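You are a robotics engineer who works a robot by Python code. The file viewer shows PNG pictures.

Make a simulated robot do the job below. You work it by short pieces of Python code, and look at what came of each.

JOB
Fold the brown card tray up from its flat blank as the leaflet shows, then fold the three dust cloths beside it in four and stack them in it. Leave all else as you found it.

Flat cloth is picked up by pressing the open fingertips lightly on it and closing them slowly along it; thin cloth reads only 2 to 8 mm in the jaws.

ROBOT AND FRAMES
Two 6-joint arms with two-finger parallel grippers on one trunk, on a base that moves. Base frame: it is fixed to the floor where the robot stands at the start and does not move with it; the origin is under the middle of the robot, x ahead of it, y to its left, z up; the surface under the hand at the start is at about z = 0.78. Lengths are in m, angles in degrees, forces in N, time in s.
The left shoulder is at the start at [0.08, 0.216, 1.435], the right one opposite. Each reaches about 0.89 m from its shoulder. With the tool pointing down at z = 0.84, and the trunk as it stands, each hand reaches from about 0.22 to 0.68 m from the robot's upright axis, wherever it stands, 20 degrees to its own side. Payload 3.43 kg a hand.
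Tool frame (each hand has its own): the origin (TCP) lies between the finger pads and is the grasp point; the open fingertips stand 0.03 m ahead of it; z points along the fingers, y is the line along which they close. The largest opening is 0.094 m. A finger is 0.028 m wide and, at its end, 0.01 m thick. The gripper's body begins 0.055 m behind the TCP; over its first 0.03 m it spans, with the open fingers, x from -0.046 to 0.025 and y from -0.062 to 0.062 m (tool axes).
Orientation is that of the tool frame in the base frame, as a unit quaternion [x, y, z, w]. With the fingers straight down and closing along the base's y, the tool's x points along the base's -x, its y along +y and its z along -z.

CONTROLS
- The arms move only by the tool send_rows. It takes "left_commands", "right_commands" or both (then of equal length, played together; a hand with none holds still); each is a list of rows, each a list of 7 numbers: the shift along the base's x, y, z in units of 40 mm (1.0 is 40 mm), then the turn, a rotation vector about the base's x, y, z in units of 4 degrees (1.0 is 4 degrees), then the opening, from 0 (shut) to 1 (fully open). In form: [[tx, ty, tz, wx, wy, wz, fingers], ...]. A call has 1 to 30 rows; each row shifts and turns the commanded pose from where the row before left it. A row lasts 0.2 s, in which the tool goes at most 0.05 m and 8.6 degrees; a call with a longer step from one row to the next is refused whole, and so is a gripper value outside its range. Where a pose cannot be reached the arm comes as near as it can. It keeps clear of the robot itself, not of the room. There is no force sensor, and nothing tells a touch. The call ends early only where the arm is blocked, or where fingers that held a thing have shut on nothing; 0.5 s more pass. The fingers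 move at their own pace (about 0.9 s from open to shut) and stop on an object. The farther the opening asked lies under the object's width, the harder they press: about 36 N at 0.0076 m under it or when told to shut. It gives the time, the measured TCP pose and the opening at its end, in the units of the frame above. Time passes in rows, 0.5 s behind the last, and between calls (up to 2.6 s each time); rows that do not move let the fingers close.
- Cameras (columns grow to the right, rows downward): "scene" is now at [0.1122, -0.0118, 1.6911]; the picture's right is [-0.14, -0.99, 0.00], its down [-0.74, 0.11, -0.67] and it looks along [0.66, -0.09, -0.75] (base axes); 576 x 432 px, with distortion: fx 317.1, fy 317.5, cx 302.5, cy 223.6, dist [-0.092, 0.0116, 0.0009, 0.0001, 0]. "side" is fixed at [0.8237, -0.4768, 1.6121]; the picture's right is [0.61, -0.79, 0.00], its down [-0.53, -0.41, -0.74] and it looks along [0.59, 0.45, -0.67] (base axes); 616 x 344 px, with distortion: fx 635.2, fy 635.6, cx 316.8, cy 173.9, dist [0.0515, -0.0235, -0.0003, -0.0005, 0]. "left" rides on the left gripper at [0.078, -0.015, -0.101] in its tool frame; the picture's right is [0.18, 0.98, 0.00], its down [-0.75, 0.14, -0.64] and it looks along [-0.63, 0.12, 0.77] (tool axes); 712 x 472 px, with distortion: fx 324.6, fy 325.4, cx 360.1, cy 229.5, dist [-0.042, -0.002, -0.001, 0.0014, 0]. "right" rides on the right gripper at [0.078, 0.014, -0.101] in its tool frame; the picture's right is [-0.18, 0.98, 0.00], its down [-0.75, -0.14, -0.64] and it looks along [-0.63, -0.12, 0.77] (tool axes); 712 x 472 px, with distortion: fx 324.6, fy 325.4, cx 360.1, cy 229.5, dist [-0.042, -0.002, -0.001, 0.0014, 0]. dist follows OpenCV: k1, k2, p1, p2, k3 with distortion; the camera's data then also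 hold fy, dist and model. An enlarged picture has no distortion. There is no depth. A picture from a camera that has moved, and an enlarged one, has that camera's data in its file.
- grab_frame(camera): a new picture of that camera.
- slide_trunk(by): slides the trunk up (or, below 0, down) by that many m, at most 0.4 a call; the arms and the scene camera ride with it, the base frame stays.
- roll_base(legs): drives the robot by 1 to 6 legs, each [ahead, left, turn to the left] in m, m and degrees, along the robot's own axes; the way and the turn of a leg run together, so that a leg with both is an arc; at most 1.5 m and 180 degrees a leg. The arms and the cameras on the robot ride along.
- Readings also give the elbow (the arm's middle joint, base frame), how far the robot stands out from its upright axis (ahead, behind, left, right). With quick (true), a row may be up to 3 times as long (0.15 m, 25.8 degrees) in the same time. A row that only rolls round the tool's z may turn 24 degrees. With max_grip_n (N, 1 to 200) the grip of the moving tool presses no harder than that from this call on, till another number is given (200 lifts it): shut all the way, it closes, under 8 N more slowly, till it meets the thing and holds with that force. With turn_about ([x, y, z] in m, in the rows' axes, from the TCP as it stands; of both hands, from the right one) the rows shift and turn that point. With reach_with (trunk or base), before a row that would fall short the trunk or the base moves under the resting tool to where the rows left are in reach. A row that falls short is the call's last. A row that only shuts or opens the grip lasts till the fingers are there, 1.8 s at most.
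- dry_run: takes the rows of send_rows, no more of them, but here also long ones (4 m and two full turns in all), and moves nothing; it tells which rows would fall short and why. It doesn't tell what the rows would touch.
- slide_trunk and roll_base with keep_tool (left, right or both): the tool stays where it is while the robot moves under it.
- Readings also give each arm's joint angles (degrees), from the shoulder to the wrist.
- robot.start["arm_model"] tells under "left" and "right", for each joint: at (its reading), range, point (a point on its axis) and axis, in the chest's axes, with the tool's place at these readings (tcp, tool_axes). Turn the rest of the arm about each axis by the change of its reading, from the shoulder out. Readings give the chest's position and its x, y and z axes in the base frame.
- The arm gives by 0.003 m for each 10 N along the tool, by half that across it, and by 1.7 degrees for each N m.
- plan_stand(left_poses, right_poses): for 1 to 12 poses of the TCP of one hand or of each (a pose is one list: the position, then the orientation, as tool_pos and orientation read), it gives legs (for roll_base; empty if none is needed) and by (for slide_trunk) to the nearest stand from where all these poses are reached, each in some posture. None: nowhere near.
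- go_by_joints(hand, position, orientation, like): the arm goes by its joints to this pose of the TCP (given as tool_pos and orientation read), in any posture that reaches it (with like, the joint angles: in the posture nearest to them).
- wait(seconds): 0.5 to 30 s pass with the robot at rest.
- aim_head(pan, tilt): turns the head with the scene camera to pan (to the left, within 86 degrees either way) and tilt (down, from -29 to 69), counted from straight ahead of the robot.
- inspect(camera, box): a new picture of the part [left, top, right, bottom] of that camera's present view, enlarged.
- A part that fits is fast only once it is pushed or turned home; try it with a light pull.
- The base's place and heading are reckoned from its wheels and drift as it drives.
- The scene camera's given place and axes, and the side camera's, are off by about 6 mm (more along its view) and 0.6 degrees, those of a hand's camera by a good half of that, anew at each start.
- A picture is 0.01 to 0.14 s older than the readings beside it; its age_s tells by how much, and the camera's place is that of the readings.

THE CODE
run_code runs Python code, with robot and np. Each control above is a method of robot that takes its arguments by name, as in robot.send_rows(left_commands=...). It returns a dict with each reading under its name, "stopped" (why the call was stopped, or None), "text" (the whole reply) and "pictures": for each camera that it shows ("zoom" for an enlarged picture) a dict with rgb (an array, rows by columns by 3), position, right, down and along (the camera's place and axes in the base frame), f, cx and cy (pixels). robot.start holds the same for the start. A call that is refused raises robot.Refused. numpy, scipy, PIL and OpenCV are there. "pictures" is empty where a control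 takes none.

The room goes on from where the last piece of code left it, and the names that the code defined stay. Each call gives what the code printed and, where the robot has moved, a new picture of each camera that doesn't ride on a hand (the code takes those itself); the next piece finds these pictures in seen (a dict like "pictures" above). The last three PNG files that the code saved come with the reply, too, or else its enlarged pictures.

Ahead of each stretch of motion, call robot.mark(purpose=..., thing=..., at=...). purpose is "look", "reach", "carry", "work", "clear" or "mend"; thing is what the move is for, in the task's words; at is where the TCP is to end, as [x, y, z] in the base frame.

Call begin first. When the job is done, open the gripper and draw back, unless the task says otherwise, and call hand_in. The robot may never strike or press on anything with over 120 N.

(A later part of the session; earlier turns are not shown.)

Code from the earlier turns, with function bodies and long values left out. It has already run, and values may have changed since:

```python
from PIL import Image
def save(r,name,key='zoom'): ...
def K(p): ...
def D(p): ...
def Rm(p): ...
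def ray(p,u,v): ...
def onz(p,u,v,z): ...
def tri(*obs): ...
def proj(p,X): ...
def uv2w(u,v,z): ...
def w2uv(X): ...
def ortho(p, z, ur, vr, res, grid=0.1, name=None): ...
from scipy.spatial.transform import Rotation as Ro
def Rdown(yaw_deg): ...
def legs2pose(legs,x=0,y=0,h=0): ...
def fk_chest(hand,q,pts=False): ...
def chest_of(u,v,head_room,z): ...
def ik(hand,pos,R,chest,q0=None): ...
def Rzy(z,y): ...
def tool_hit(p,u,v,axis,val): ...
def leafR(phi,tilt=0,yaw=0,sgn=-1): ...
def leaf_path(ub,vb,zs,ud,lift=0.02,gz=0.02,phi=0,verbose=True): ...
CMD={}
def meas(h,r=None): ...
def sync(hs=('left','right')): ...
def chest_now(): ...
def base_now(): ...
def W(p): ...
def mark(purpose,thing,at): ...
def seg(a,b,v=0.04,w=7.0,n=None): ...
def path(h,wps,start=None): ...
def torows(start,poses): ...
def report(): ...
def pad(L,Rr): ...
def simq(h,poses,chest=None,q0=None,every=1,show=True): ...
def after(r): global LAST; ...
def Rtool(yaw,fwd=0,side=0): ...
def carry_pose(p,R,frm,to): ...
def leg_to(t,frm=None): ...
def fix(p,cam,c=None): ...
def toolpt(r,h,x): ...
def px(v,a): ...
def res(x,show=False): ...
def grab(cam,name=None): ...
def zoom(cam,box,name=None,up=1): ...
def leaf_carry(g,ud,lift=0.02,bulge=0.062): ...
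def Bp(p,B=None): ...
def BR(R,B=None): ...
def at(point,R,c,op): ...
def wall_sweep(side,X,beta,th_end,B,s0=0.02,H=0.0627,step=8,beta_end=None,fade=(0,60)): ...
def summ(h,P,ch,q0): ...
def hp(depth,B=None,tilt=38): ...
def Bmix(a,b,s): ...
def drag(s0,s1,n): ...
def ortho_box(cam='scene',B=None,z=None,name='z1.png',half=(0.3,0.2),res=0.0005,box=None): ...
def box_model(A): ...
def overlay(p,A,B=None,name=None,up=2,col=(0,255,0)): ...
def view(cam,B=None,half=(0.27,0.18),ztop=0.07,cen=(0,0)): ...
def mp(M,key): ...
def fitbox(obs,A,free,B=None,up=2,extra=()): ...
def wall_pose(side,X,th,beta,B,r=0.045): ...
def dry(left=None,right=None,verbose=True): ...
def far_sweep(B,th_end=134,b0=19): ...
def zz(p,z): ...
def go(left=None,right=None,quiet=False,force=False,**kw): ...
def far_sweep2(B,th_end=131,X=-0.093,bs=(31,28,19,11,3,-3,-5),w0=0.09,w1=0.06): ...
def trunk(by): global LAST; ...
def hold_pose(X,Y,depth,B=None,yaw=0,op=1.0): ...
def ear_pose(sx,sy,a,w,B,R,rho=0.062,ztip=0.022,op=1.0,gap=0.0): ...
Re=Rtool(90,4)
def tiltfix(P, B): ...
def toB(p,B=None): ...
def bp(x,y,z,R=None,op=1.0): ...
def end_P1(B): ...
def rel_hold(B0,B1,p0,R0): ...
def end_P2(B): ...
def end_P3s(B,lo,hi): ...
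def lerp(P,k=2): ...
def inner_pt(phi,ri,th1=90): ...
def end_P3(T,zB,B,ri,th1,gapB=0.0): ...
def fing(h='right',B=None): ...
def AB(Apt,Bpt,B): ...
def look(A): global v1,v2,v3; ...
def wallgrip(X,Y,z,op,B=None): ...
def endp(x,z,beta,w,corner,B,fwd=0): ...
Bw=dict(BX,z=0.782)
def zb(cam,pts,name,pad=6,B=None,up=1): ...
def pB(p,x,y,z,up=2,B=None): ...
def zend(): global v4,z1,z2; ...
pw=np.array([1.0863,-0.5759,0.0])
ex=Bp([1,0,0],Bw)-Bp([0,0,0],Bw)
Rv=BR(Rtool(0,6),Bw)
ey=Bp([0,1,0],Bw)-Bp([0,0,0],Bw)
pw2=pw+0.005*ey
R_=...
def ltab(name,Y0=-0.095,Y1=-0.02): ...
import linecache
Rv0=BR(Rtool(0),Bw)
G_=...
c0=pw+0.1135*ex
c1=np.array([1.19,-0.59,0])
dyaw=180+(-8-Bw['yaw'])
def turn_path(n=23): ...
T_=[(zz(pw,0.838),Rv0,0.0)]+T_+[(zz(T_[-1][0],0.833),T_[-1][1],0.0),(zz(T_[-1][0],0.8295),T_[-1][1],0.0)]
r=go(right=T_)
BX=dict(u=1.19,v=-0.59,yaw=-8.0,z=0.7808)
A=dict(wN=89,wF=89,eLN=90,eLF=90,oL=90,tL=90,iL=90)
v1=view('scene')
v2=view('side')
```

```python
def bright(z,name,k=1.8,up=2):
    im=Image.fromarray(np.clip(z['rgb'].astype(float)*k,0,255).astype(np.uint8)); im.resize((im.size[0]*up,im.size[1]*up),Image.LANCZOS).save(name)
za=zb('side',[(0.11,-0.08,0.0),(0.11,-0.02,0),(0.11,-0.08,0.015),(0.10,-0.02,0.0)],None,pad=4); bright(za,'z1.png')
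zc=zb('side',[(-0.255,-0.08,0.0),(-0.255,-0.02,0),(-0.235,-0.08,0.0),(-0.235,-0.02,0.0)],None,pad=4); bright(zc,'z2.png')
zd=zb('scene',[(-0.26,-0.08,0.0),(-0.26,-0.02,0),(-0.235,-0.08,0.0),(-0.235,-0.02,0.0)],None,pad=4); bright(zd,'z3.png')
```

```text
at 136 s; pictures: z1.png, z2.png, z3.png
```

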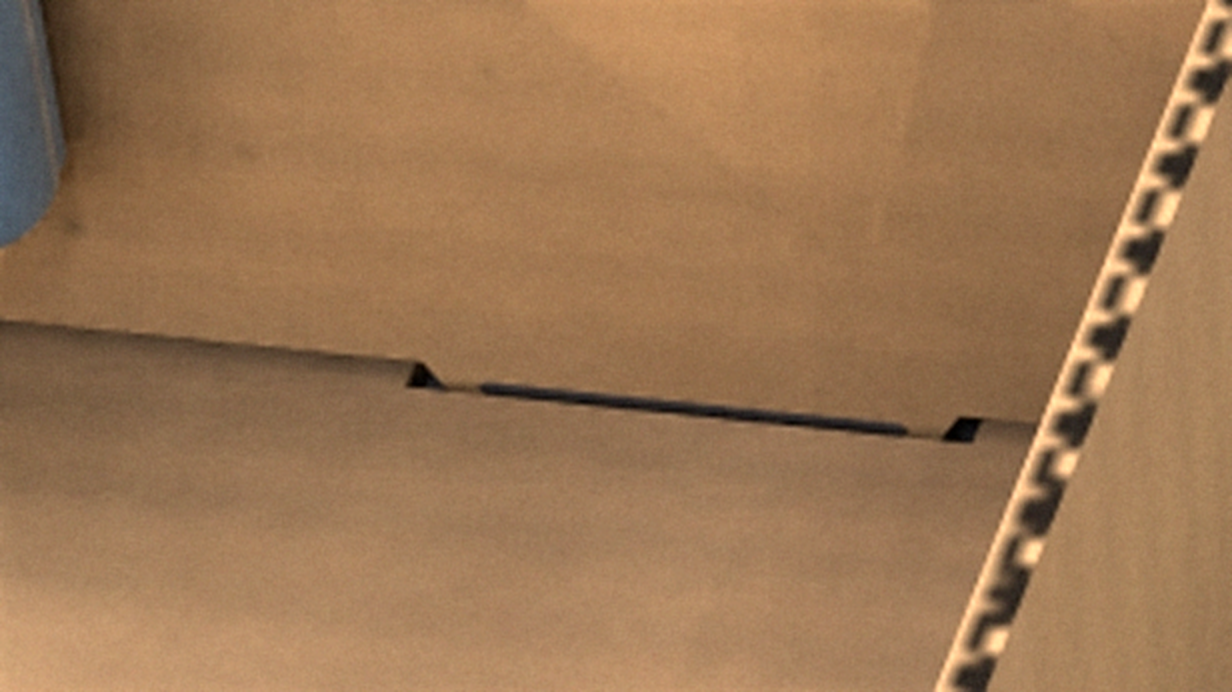

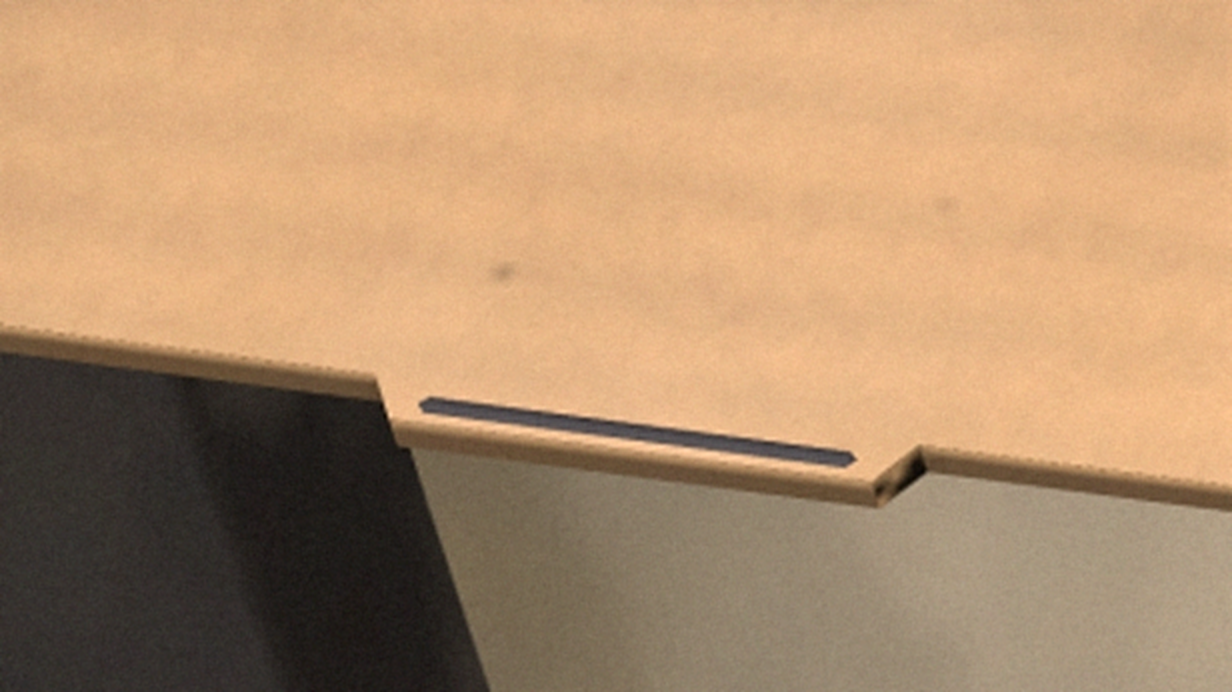

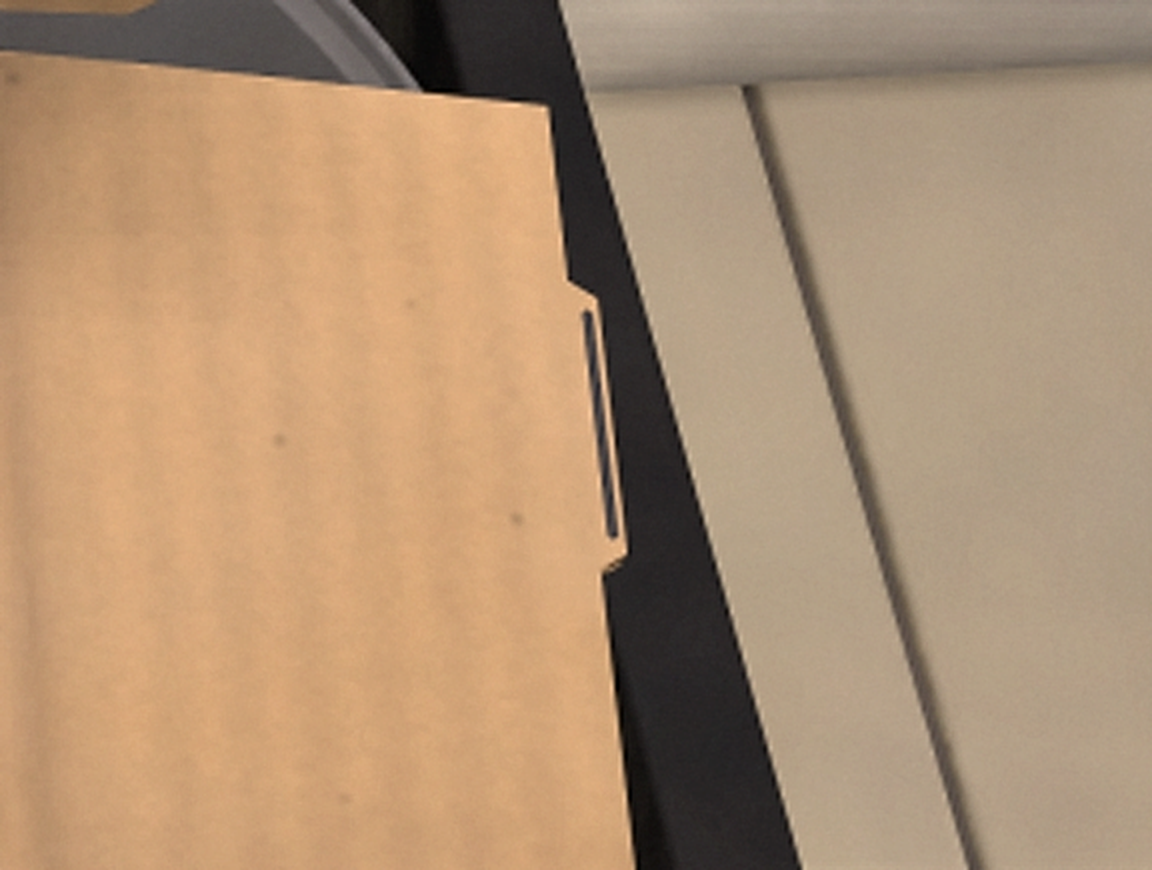

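```python
za=zb('left',[(0.122,0.10,0.072),(0.10,0.10,0.072),(0.122,0.09,0.055),(0.10,0.09,0.055)],None,pad=8); bright(za,'z1.png')
zc=zb('scene',[(0.122,0.10,0.072),(0.10,0.10,0.072),(0.122,0.09,0.0),(0.10,0.09,0.0)],None,pad=4); bright(zc,'z2.png')
zd=zb('side',[(0.122,-0.10,0.072),(0.10,-0.10,0.072),(0.122,-0.08,0.05),(0.10,-0.08,0.05)],None,pad=4); bright(zd,'z3.png')
print(toB(w2uv(za['position'])))
```

```text
[0.2209 0.2567 0.2255]
at 136 s; pictures: z1.png, z2.png, z3.png
```

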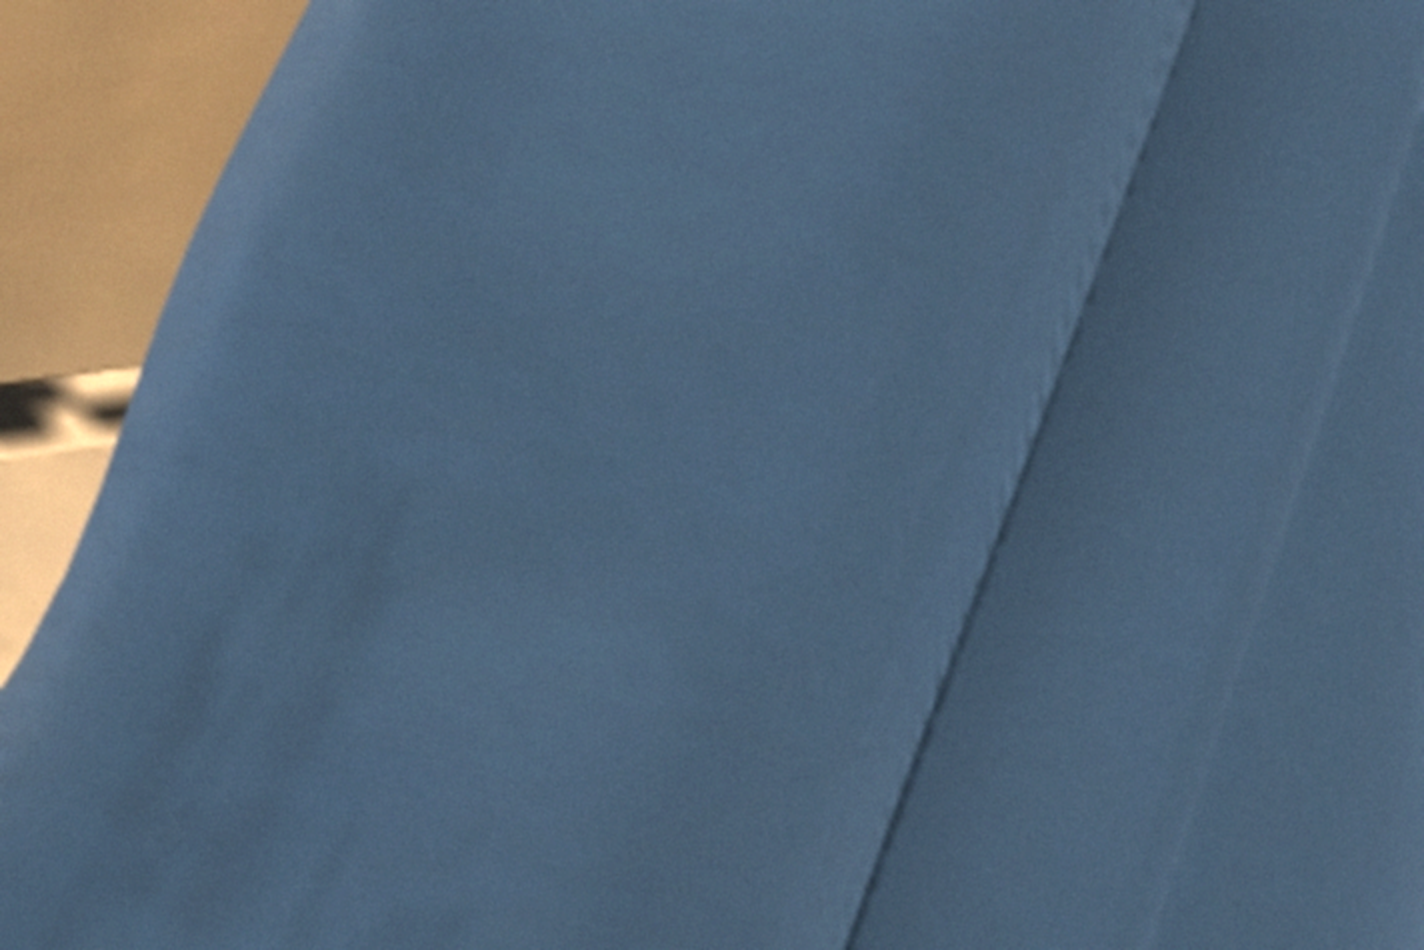

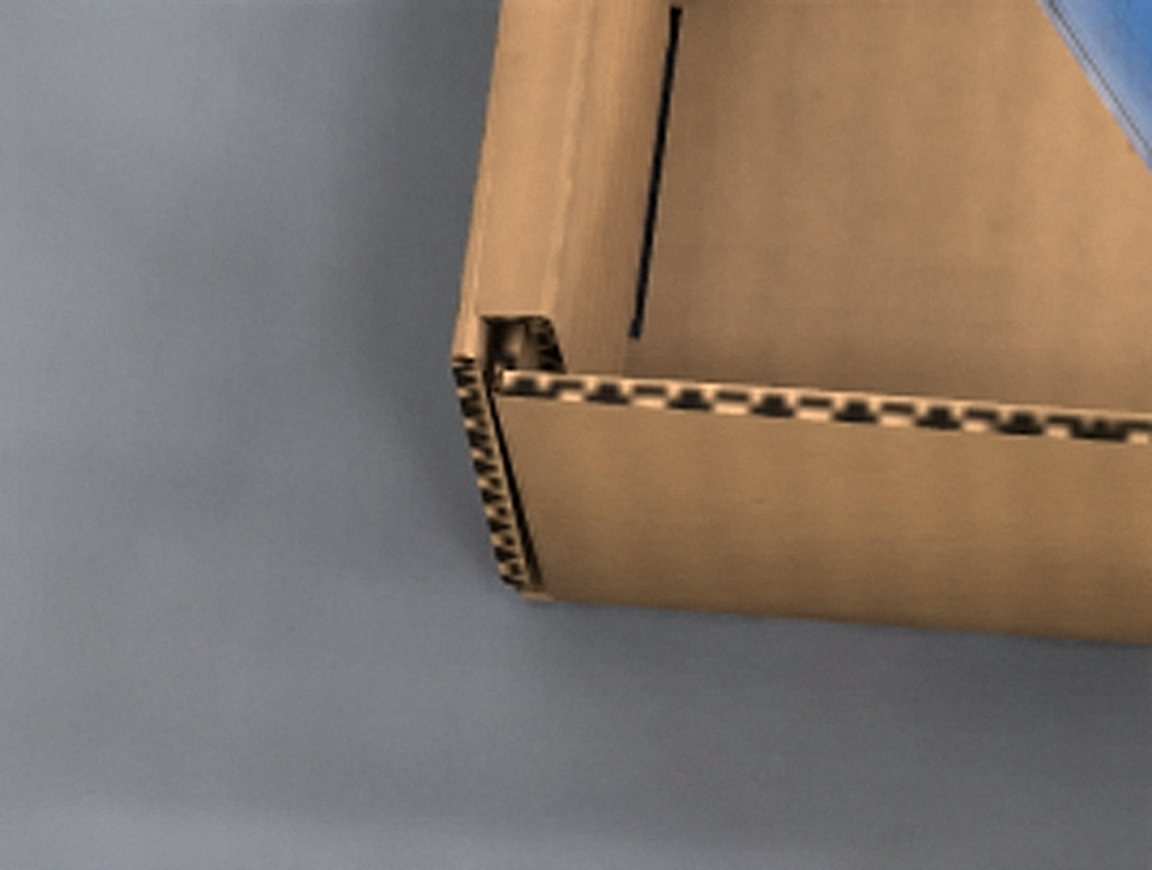

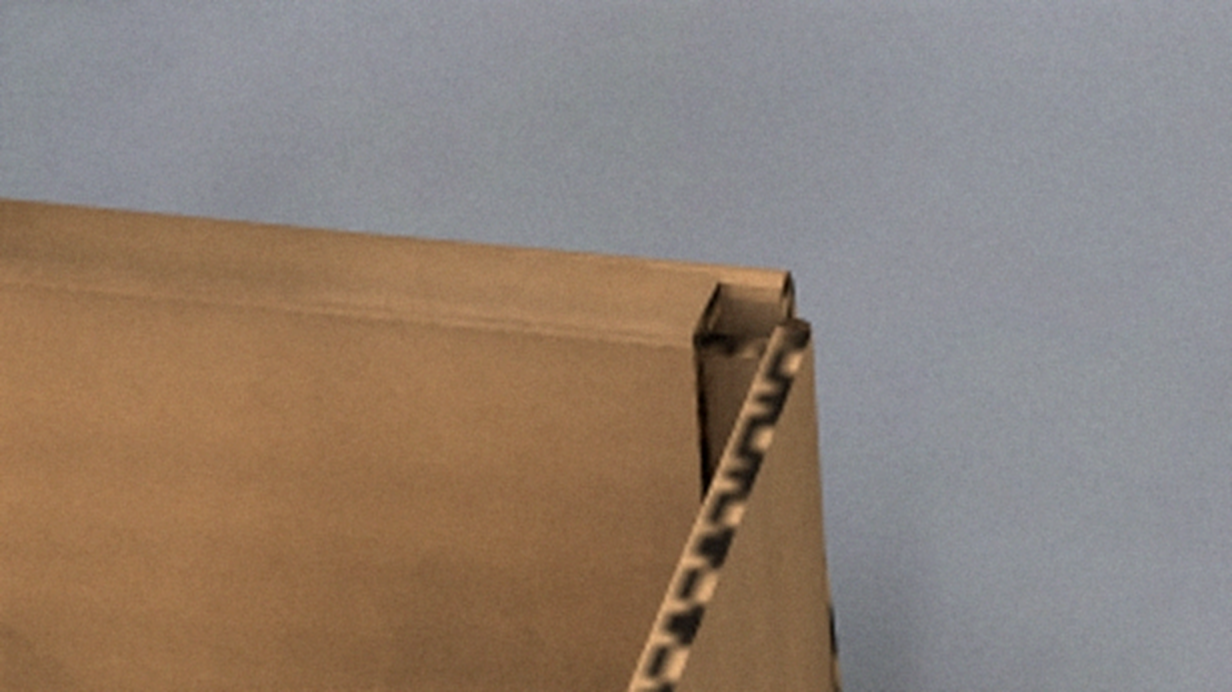

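```python
BX,A=fitbox([(v1,('slot-1-1','b'),(773,337)),(v1,('slot-1-1','a'),(775,395)),(v1,('slot-11','a'),(777,498)),(v1,('slot-11','b'),(780,562)),(v1,('iR',3),(1007,323)),(v1,('iR',2),(1038,617)),(v2,('iR',2),(150,613)),(v2,('iR',3),(449,651)),(v2,('oL',3),(611,164)),(v2,('oL',2),(345,139))],A,['u','v','yaw'])
Bw=dict(BX,z=0.782)
cR=CMD['right']; pR=cR[0]
s0=bp(-0.172,-0.061,0.052)
R_=path('right',[(zz(pR,0.831),None,0.3,0.04,7,2),(zz(pR,0.865),None,0.3,0.04,7,1),(zz(pR+[-0.003,0,0],0.896),BR(Rtool(178,3),Bw),0.4,0.04,7,1),
   (zz(s0[0]+[0.015,0,0],0.898),BR(Rtool(93,8),Bw),1.0,0.04,8.3),(zz(s0[0],0.868),BR(Rtool(90,6),Bw),1.0,0.04,8,1),(s0[0],s0[1],1.0,0.02)])
H=hold_pose(0.035,-0.012,0.012,Bw)
Lp=path('left',[(zz(H[0]+[0.02,0.02,0],0.905),BR(Rtool(-3,8,-3),Bw),1.0,0.045,8),(zz(H[0],0.865),BR(Rtool(0,2),Bw),1.0,0.05,8),(zz(H[0],0.822),H[1],1.0,0.045),(H[0],H[1],1.0,0.011)])
L_=[CMD['left']]*9+Lp
print(len(R_),len(L_))
for i in range(max(len(R_),len(L_))):
    a=L_[min(i,len(L_)-1)][0]; b=R_[min(i,len(R_)-1)][0]; print(i,a.round(3),b.round(3),round(np.linalg.norm((a-b)[:2]),3))
print(dry(L_,R_,False))
```

```text
{'u': 1.1909, 'v': -0.5911, 'yaw': -7.9461} res mm [ 0.8  1.1  0.4 -0.7  0.6  0.8 -0.4 -0.2 -0.8 -0.4  0.8  1.6  0.4 -0.4
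  1.4  0.5  0.1 -0.5  0.4 -0.9]
18 18
0 [ 1.41 -0.46  0.93] [ 1.302 -0.606  0.83 ] 0.181
1 [ 1.41 -0.46  0.93] [ 1.302 -0.606  0.831] 0.181
2 [ 1.41 -0.46  0.93] [ 1.302 -0.606  0.865] 0.181
3 [ 1.41 -0.46  0.93] [ 1.299 -0.606  0.896] 0.183
4 [ 1.41 -0.46  0.93] [ 1.275 -0.608  0.896] 0.2
5 [ 1.41 -0.46  0.93] [ 1.25  -0.61   0.896] 0.219
6 [ 1.41 -0.46  0.93] [ 1.225 -0.612  0.897] 0.239
7 [ 1.41 -0.46  0.93] [ 1.2   -0.614  0.897] 0.26
8 [ 1.41 -0.46  0.93] [ 1.176 -0.616  0.897] 0.281
9 [ 1.377 -0.486  0.925] [ 1.151 -0.618  0.897] 0.262
10 [ 1.344 -0.511  0.92 ] [ 1.126 -0.62   0.897] 0.243
11 [ 1.31  -0.537  0.915] [ 1.101 -0.622  0.897] 0.226
12 [ 1.277 -0.562  0.91 ] [ 1.077 -0.624  0.898] 0.21
13 [ 1.244 -0.588  0.905] [ 1.052 -0.626  0.898] 0.196
14 [ 1.224 -0.608  0.865] [ 1.027 -0.628  0.898] 0.198
15 [ 1.224 -0.608  0.822] [ 1.012 -0.628  0.868] 0.213
16 [ 1.224 -0.608  0.811] [ 1.012 -0.628  0.851] 0.213
17 [ 1.224 -0.608  0.801] [ 1.012 -0.628  0.834] 0.213
True
at 136 s; pictures: scene, side
```

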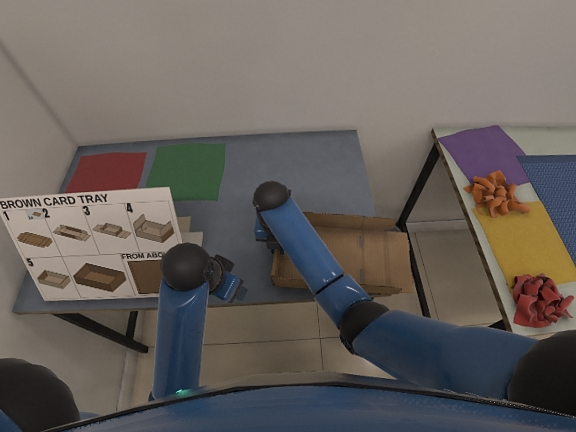

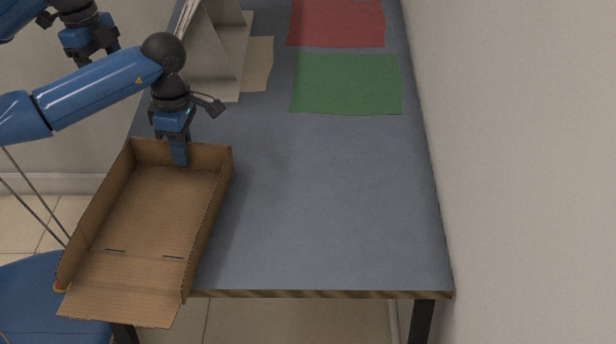

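```python
Lp=path('left',[(zz(H[0]+[0.030,0.025,0],0.912),BR(Rtool(-4,8,-3),Bw),1.0,0.045,8),(zz(H[0]+[0.003,0.006,0],0.897),BR(Rtool(0,6,-1),Bw),1.0,0.045,8),(zz(H[0],0.86),BR(Rtool(0,2),Bw),1.0,0.05,8),(zz(H[0],0.822),H[1],1.0,0.045),(H[0],H[1],1.0,0.011)])
L_=[CMD['left']]*9+Lp
mark('reach','open end of the card tray: hold its floor, go to the far ear',R_[-1][0])
r=go(L_,R_,max_grip_n=200)
v1=view('scene'); v2=view('side'); overlay(v1,A,BX,'z1.png'); overlay(v2,A,BX,'z2.png')
za=zb('side',[(0.11,-0.08,0.0),(0.11,-0.02,0),(0.11,-0.08,0.015),(0.10,-0.02,0.0)],None,pad=4); bright(za,'z3.png')
E1=tiltfix([ear_pose(-1,-1,a,89,Bw,Re) for a in (8,22,38,54,70,85,100,112,122)],Bw)
E1b=tiltfix([ear_pose(-1,-1,a,89,Bw,Re) for a in (105,85,62)],Bw)
for P in (E1,E1b): print(np.array([toB(p[0]) for p in P]).round(3))
```

```text
left [ 1.2233 -0.6072  0.8127] err mm [-0.5  0.7 12. ] deg 0.3 w 0.0936 q [-31.3, 22.2, 0.0, 75.8, 0.0, -98.1, 24.3]
right [ 1.0114 -0.6273  0.835 ] err mm [-0.7  0.5  1. ] deg 0.4 w 0.094 q [4.7, 12.3, 0.0, 94.1, 0.0, -102.3, -87.4]
t 141.3 chest z 1.3299 stopped None
[[-0.176 -0.043  0.053]
 [-0.175 -0.031  0.053]
 [-0.171 -0.016  0.053]
 [-0.163 -0.003  0.053]
 [-0.15   0.009  0.053]
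 [-0.134  0.017  0.053]
 [-0.119  0.02   0.053]
 [-0.106  0.02   0.053]
 [-0.096  0.018  0.053]]
[[-0.114  0.02   0.053]
 [-0.134  0.017  0.053]
 [-0.157  0.004  0.053]]
at 141 s; pictures: scene, side, z1.png, z2.png, z3.png
```

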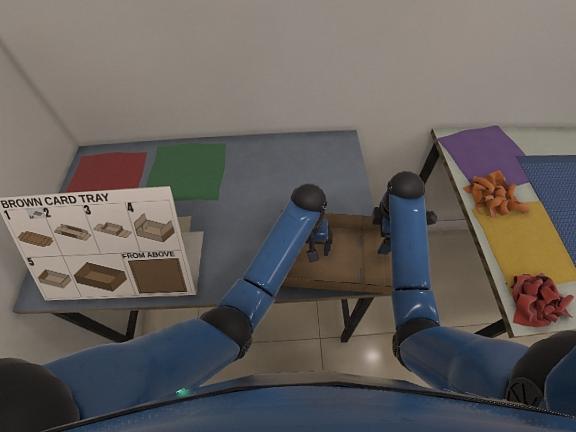

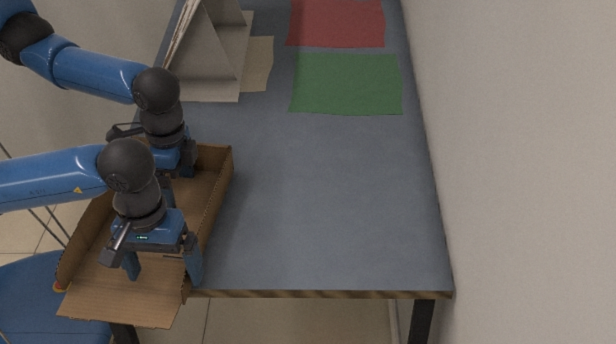

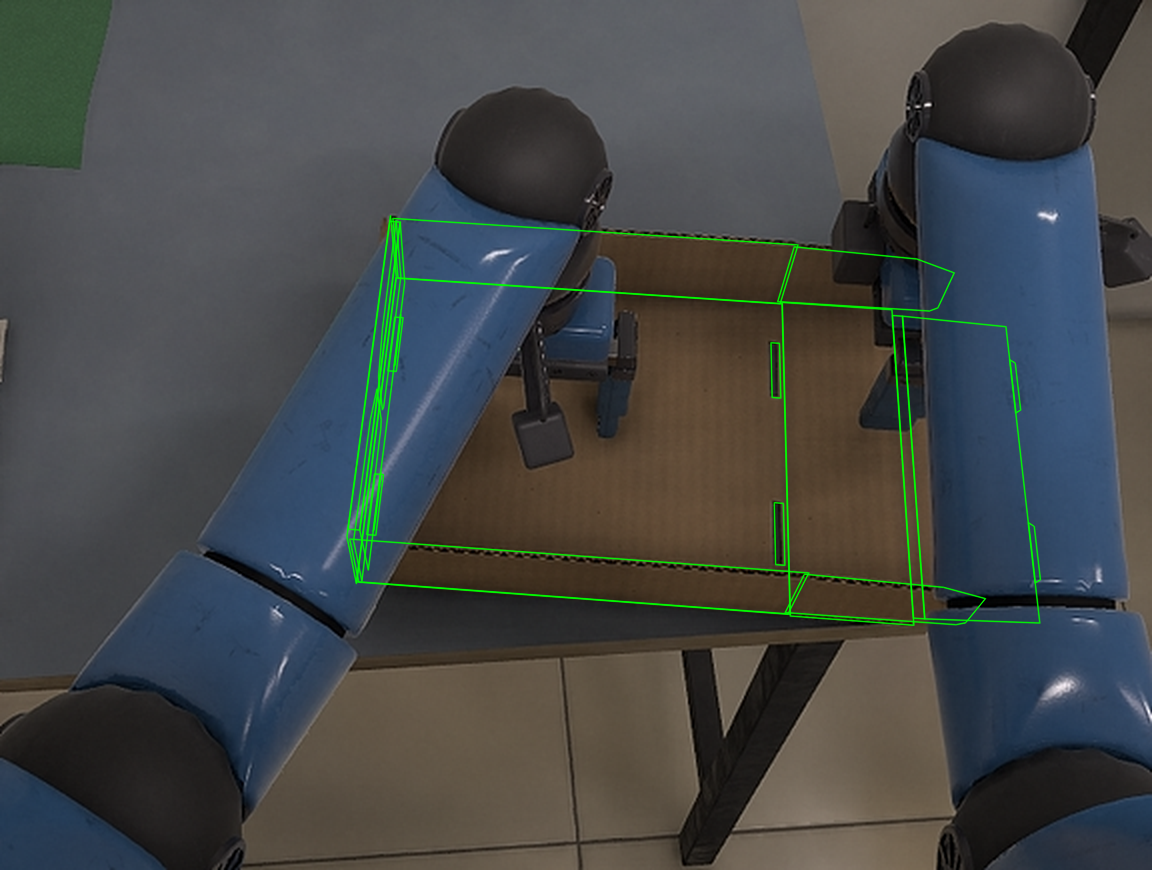

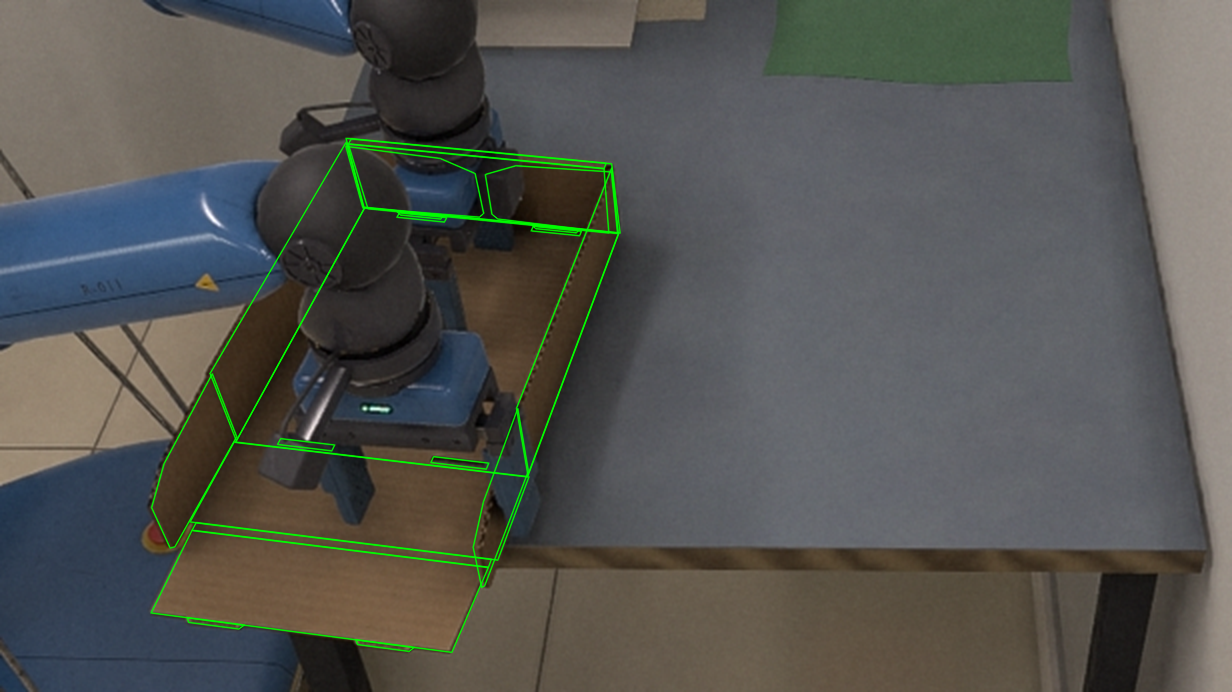

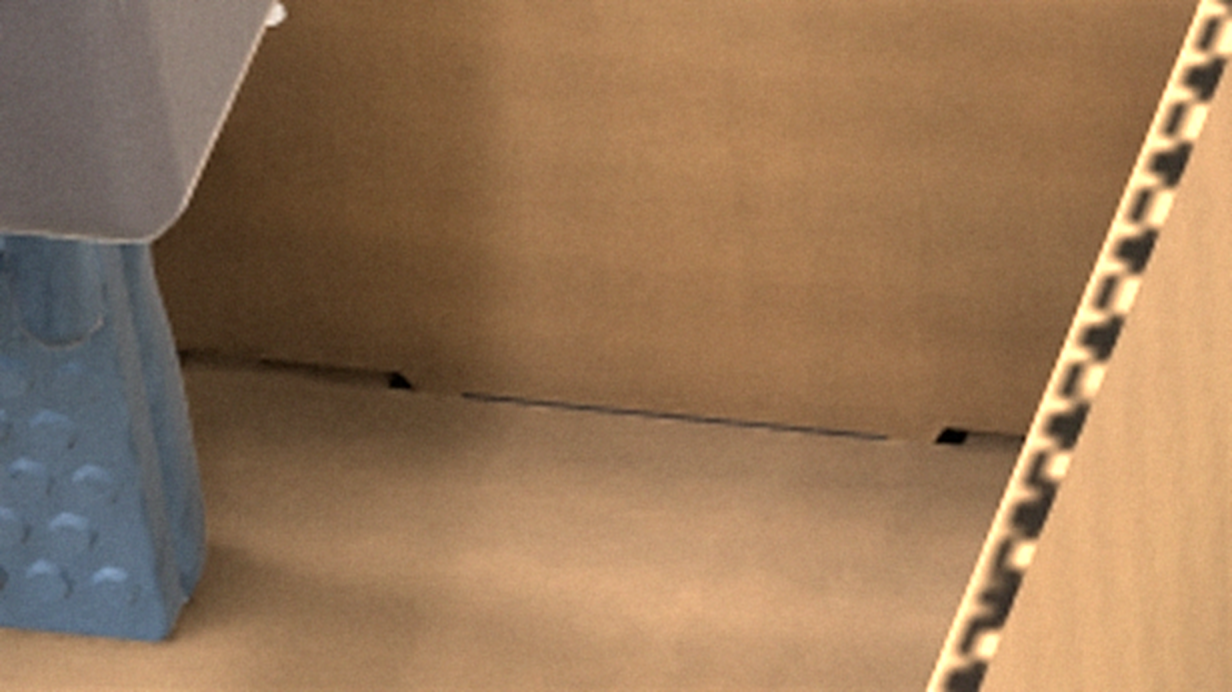

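```python
P=[bp(-0.175,-0.052,0.052)]+E1+[E1[-1]]+E1b+[bp(-0.19,0.005,0.052),bp(-0.228,0.02,0.052),bp(-0.237,0.044,0.052),bp(-0.229,0.064,0.052)]
mark('work','far ear of the tray, fold in',E1[-1][0]); go(right=P)
A.update(eRF=65)
v1=view('scene'); v2=view('side')
overlay(v1,A,BX,'z1.png'); overlay(v2,A,BX,'z2.png'); overlay(grab('left'),A,BX,'z3.png',1.5);
```

```text
left [ 1.2233 -0.6073  0.8127] err mm [-0.6  0.6 12. ] deg 0.3 w 0.0936 q [-31.3, 22.2, 0.0, 75.8, 0.0, -98.1, 24.3]
right [ 0.9722 -0.4957  0.8355] err mm [-0.8  0.4  1.5] deg 0.4 w 0.094 q [14.3, -6.8, 0.0, 116.6, 0.8, -105.8, -96.8]
t 145.5 chest z 1.3299 stopped None
at 145 s; pictures: scene, side, z1.png, z2.png, z3.png
```

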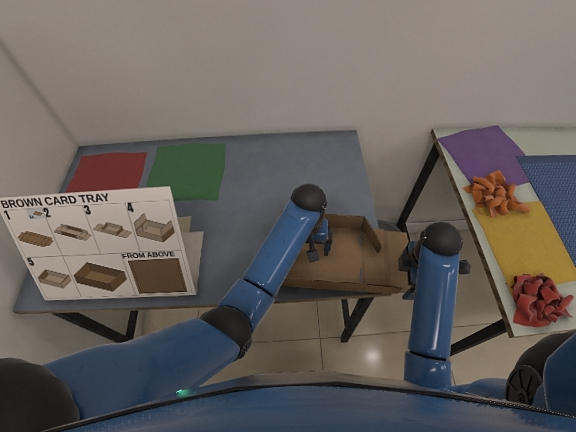

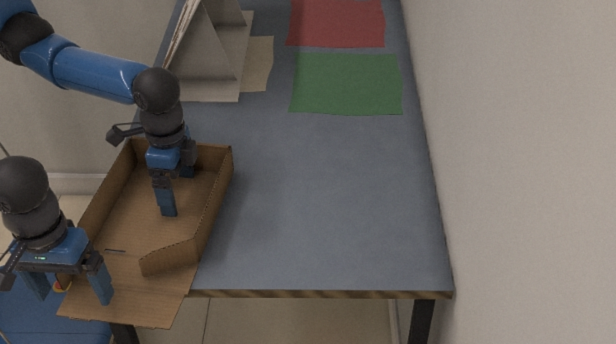

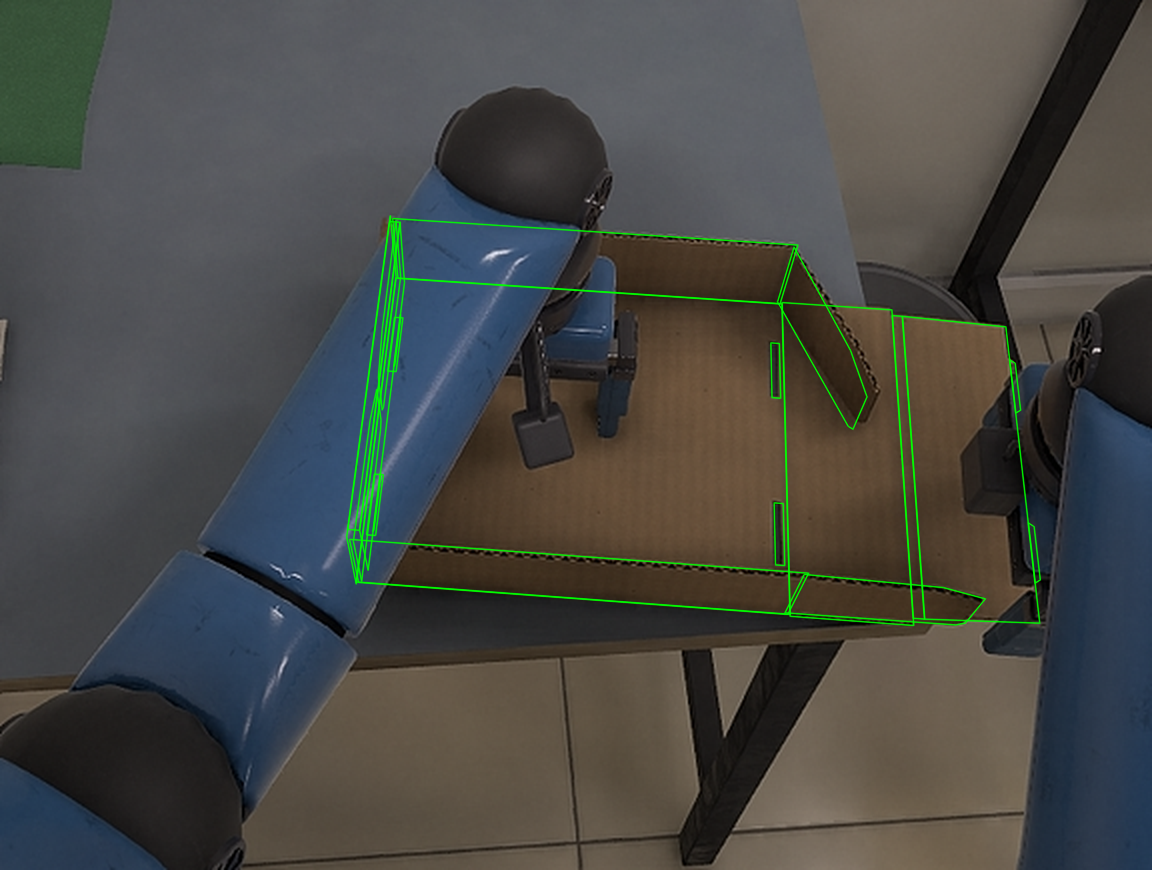

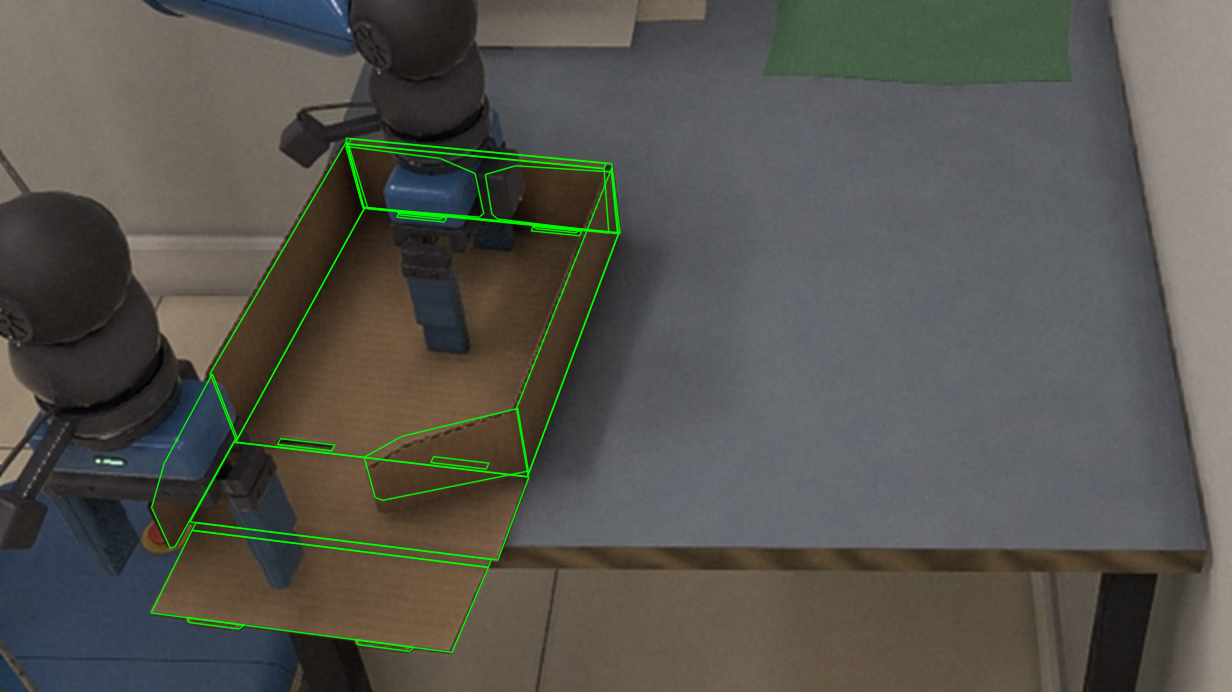

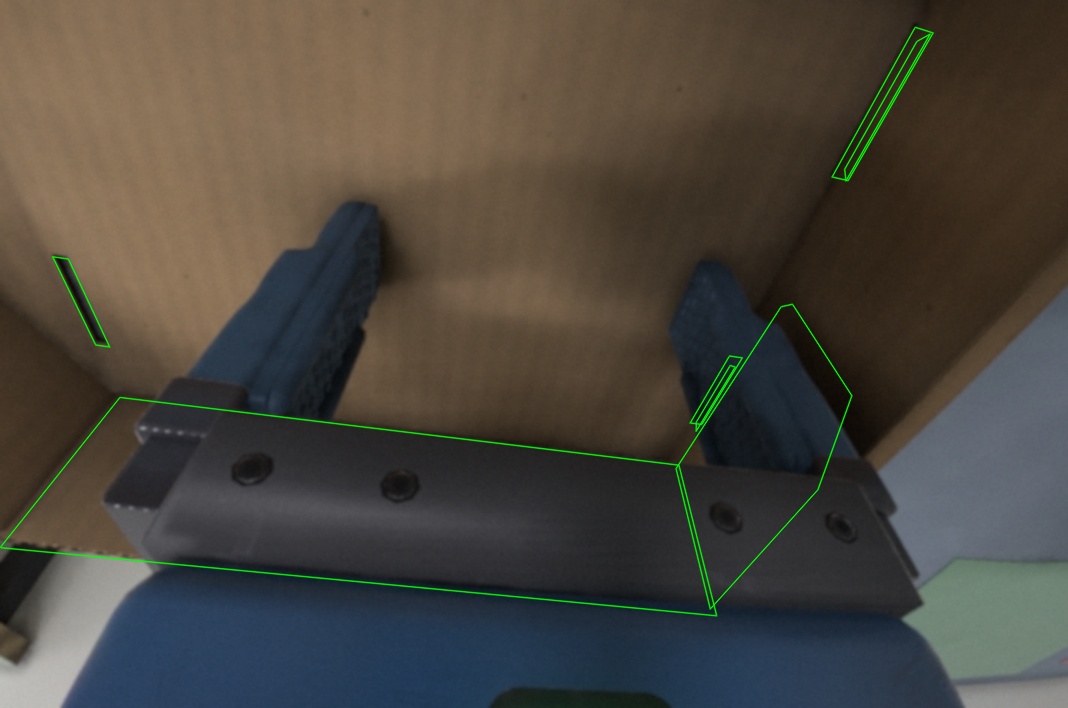

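```python
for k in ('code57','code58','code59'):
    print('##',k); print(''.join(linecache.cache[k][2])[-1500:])
P=[bp(-0.205,0.064,0.052),bp(-0.185,0.058,0.052),bp(-0.181,0.043,0.052),bp(-0.181,0.027,0.052),bp(-0.179,0.012,0.052),bp(-0.165,0.003,0.052),bp(-0.145,0.0,0.052),bp(-0.125,0.0,0.052),bp(-0.107,0.0,0.052),bp(-0.096,0.0,0.052),bp(-0.090,0.0,0.052),bp(-0.090,0.0,0.052)]
Pb=[bp(-0.11,0.0,0.053),bp(-0.14,0.0,0.055),bp(-0.175,0.0,0.06),bp(-0.21,0.0,0.066)]
mark('work','near ear of the tray, fold in',P[-1][0]); go(right=P,quiet=True)
mark('clear','ears of the tray',Pb[-1][0]); go(right=Pb)
v1=view('scene'); v2=view('side'); A.update(eRN=66,eRF=66)
overlay(v1,A,BX,'z1.png'); overlay(v2,A,BX,'z2.png');
```

```text
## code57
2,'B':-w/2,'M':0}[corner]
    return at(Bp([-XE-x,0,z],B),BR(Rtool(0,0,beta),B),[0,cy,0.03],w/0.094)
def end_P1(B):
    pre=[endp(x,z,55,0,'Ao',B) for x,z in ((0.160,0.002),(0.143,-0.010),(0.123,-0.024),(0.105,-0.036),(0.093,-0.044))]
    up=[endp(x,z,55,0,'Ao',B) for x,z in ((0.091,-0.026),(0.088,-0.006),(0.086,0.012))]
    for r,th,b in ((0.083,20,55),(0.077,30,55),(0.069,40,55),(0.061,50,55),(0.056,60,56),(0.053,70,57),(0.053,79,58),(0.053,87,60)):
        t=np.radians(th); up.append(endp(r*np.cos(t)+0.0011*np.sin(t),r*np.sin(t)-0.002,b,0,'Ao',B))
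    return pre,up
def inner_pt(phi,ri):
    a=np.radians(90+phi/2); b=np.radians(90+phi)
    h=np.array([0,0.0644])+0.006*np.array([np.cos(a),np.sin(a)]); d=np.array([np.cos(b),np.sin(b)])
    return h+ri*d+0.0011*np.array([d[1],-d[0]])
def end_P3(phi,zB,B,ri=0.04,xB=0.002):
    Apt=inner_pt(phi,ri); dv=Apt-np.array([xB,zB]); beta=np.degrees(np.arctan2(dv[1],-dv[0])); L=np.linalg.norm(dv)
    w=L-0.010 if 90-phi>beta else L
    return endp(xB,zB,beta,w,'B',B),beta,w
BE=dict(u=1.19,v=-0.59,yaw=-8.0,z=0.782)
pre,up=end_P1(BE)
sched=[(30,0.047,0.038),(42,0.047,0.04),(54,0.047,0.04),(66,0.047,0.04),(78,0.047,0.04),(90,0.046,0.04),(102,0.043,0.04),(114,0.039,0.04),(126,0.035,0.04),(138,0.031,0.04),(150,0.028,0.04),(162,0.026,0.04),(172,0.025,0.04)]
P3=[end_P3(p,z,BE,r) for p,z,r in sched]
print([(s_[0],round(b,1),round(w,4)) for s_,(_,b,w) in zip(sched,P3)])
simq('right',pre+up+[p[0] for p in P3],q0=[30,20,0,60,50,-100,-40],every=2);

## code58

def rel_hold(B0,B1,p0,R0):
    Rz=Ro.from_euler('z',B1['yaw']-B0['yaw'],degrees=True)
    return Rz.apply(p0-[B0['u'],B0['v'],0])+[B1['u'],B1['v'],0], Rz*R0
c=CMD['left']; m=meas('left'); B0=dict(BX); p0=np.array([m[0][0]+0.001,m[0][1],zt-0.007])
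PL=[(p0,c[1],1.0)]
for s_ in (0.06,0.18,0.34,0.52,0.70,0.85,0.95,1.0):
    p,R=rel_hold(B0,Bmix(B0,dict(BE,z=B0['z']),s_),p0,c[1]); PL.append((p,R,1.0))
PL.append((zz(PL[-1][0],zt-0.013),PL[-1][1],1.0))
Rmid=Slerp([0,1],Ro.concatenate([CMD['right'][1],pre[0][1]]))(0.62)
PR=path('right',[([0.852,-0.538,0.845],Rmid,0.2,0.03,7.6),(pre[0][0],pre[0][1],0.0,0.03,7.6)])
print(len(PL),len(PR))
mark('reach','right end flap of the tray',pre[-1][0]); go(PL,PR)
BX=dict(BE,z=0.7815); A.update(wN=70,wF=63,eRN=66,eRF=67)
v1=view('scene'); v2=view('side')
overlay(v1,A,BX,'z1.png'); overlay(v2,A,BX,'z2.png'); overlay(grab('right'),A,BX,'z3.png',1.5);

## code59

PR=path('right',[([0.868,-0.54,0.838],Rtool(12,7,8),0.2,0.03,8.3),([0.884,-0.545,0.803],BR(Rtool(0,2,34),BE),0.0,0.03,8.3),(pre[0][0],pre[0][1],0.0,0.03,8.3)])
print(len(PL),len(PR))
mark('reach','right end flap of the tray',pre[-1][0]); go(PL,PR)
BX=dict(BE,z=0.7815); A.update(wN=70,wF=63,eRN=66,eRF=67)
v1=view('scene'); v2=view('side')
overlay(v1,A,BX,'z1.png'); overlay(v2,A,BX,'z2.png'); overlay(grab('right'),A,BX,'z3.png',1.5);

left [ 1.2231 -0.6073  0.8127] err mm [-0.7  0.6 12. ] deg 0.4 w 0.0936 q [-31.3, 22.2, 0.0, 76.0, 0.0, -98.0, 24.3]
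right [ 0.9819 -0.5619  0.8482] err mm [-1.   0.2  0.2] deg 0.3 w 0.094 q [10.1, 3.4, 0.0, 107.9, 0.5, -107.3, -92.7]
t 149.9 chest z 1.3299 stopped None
at 150 s; pictures: scene, side, z1.png, z2.png
```

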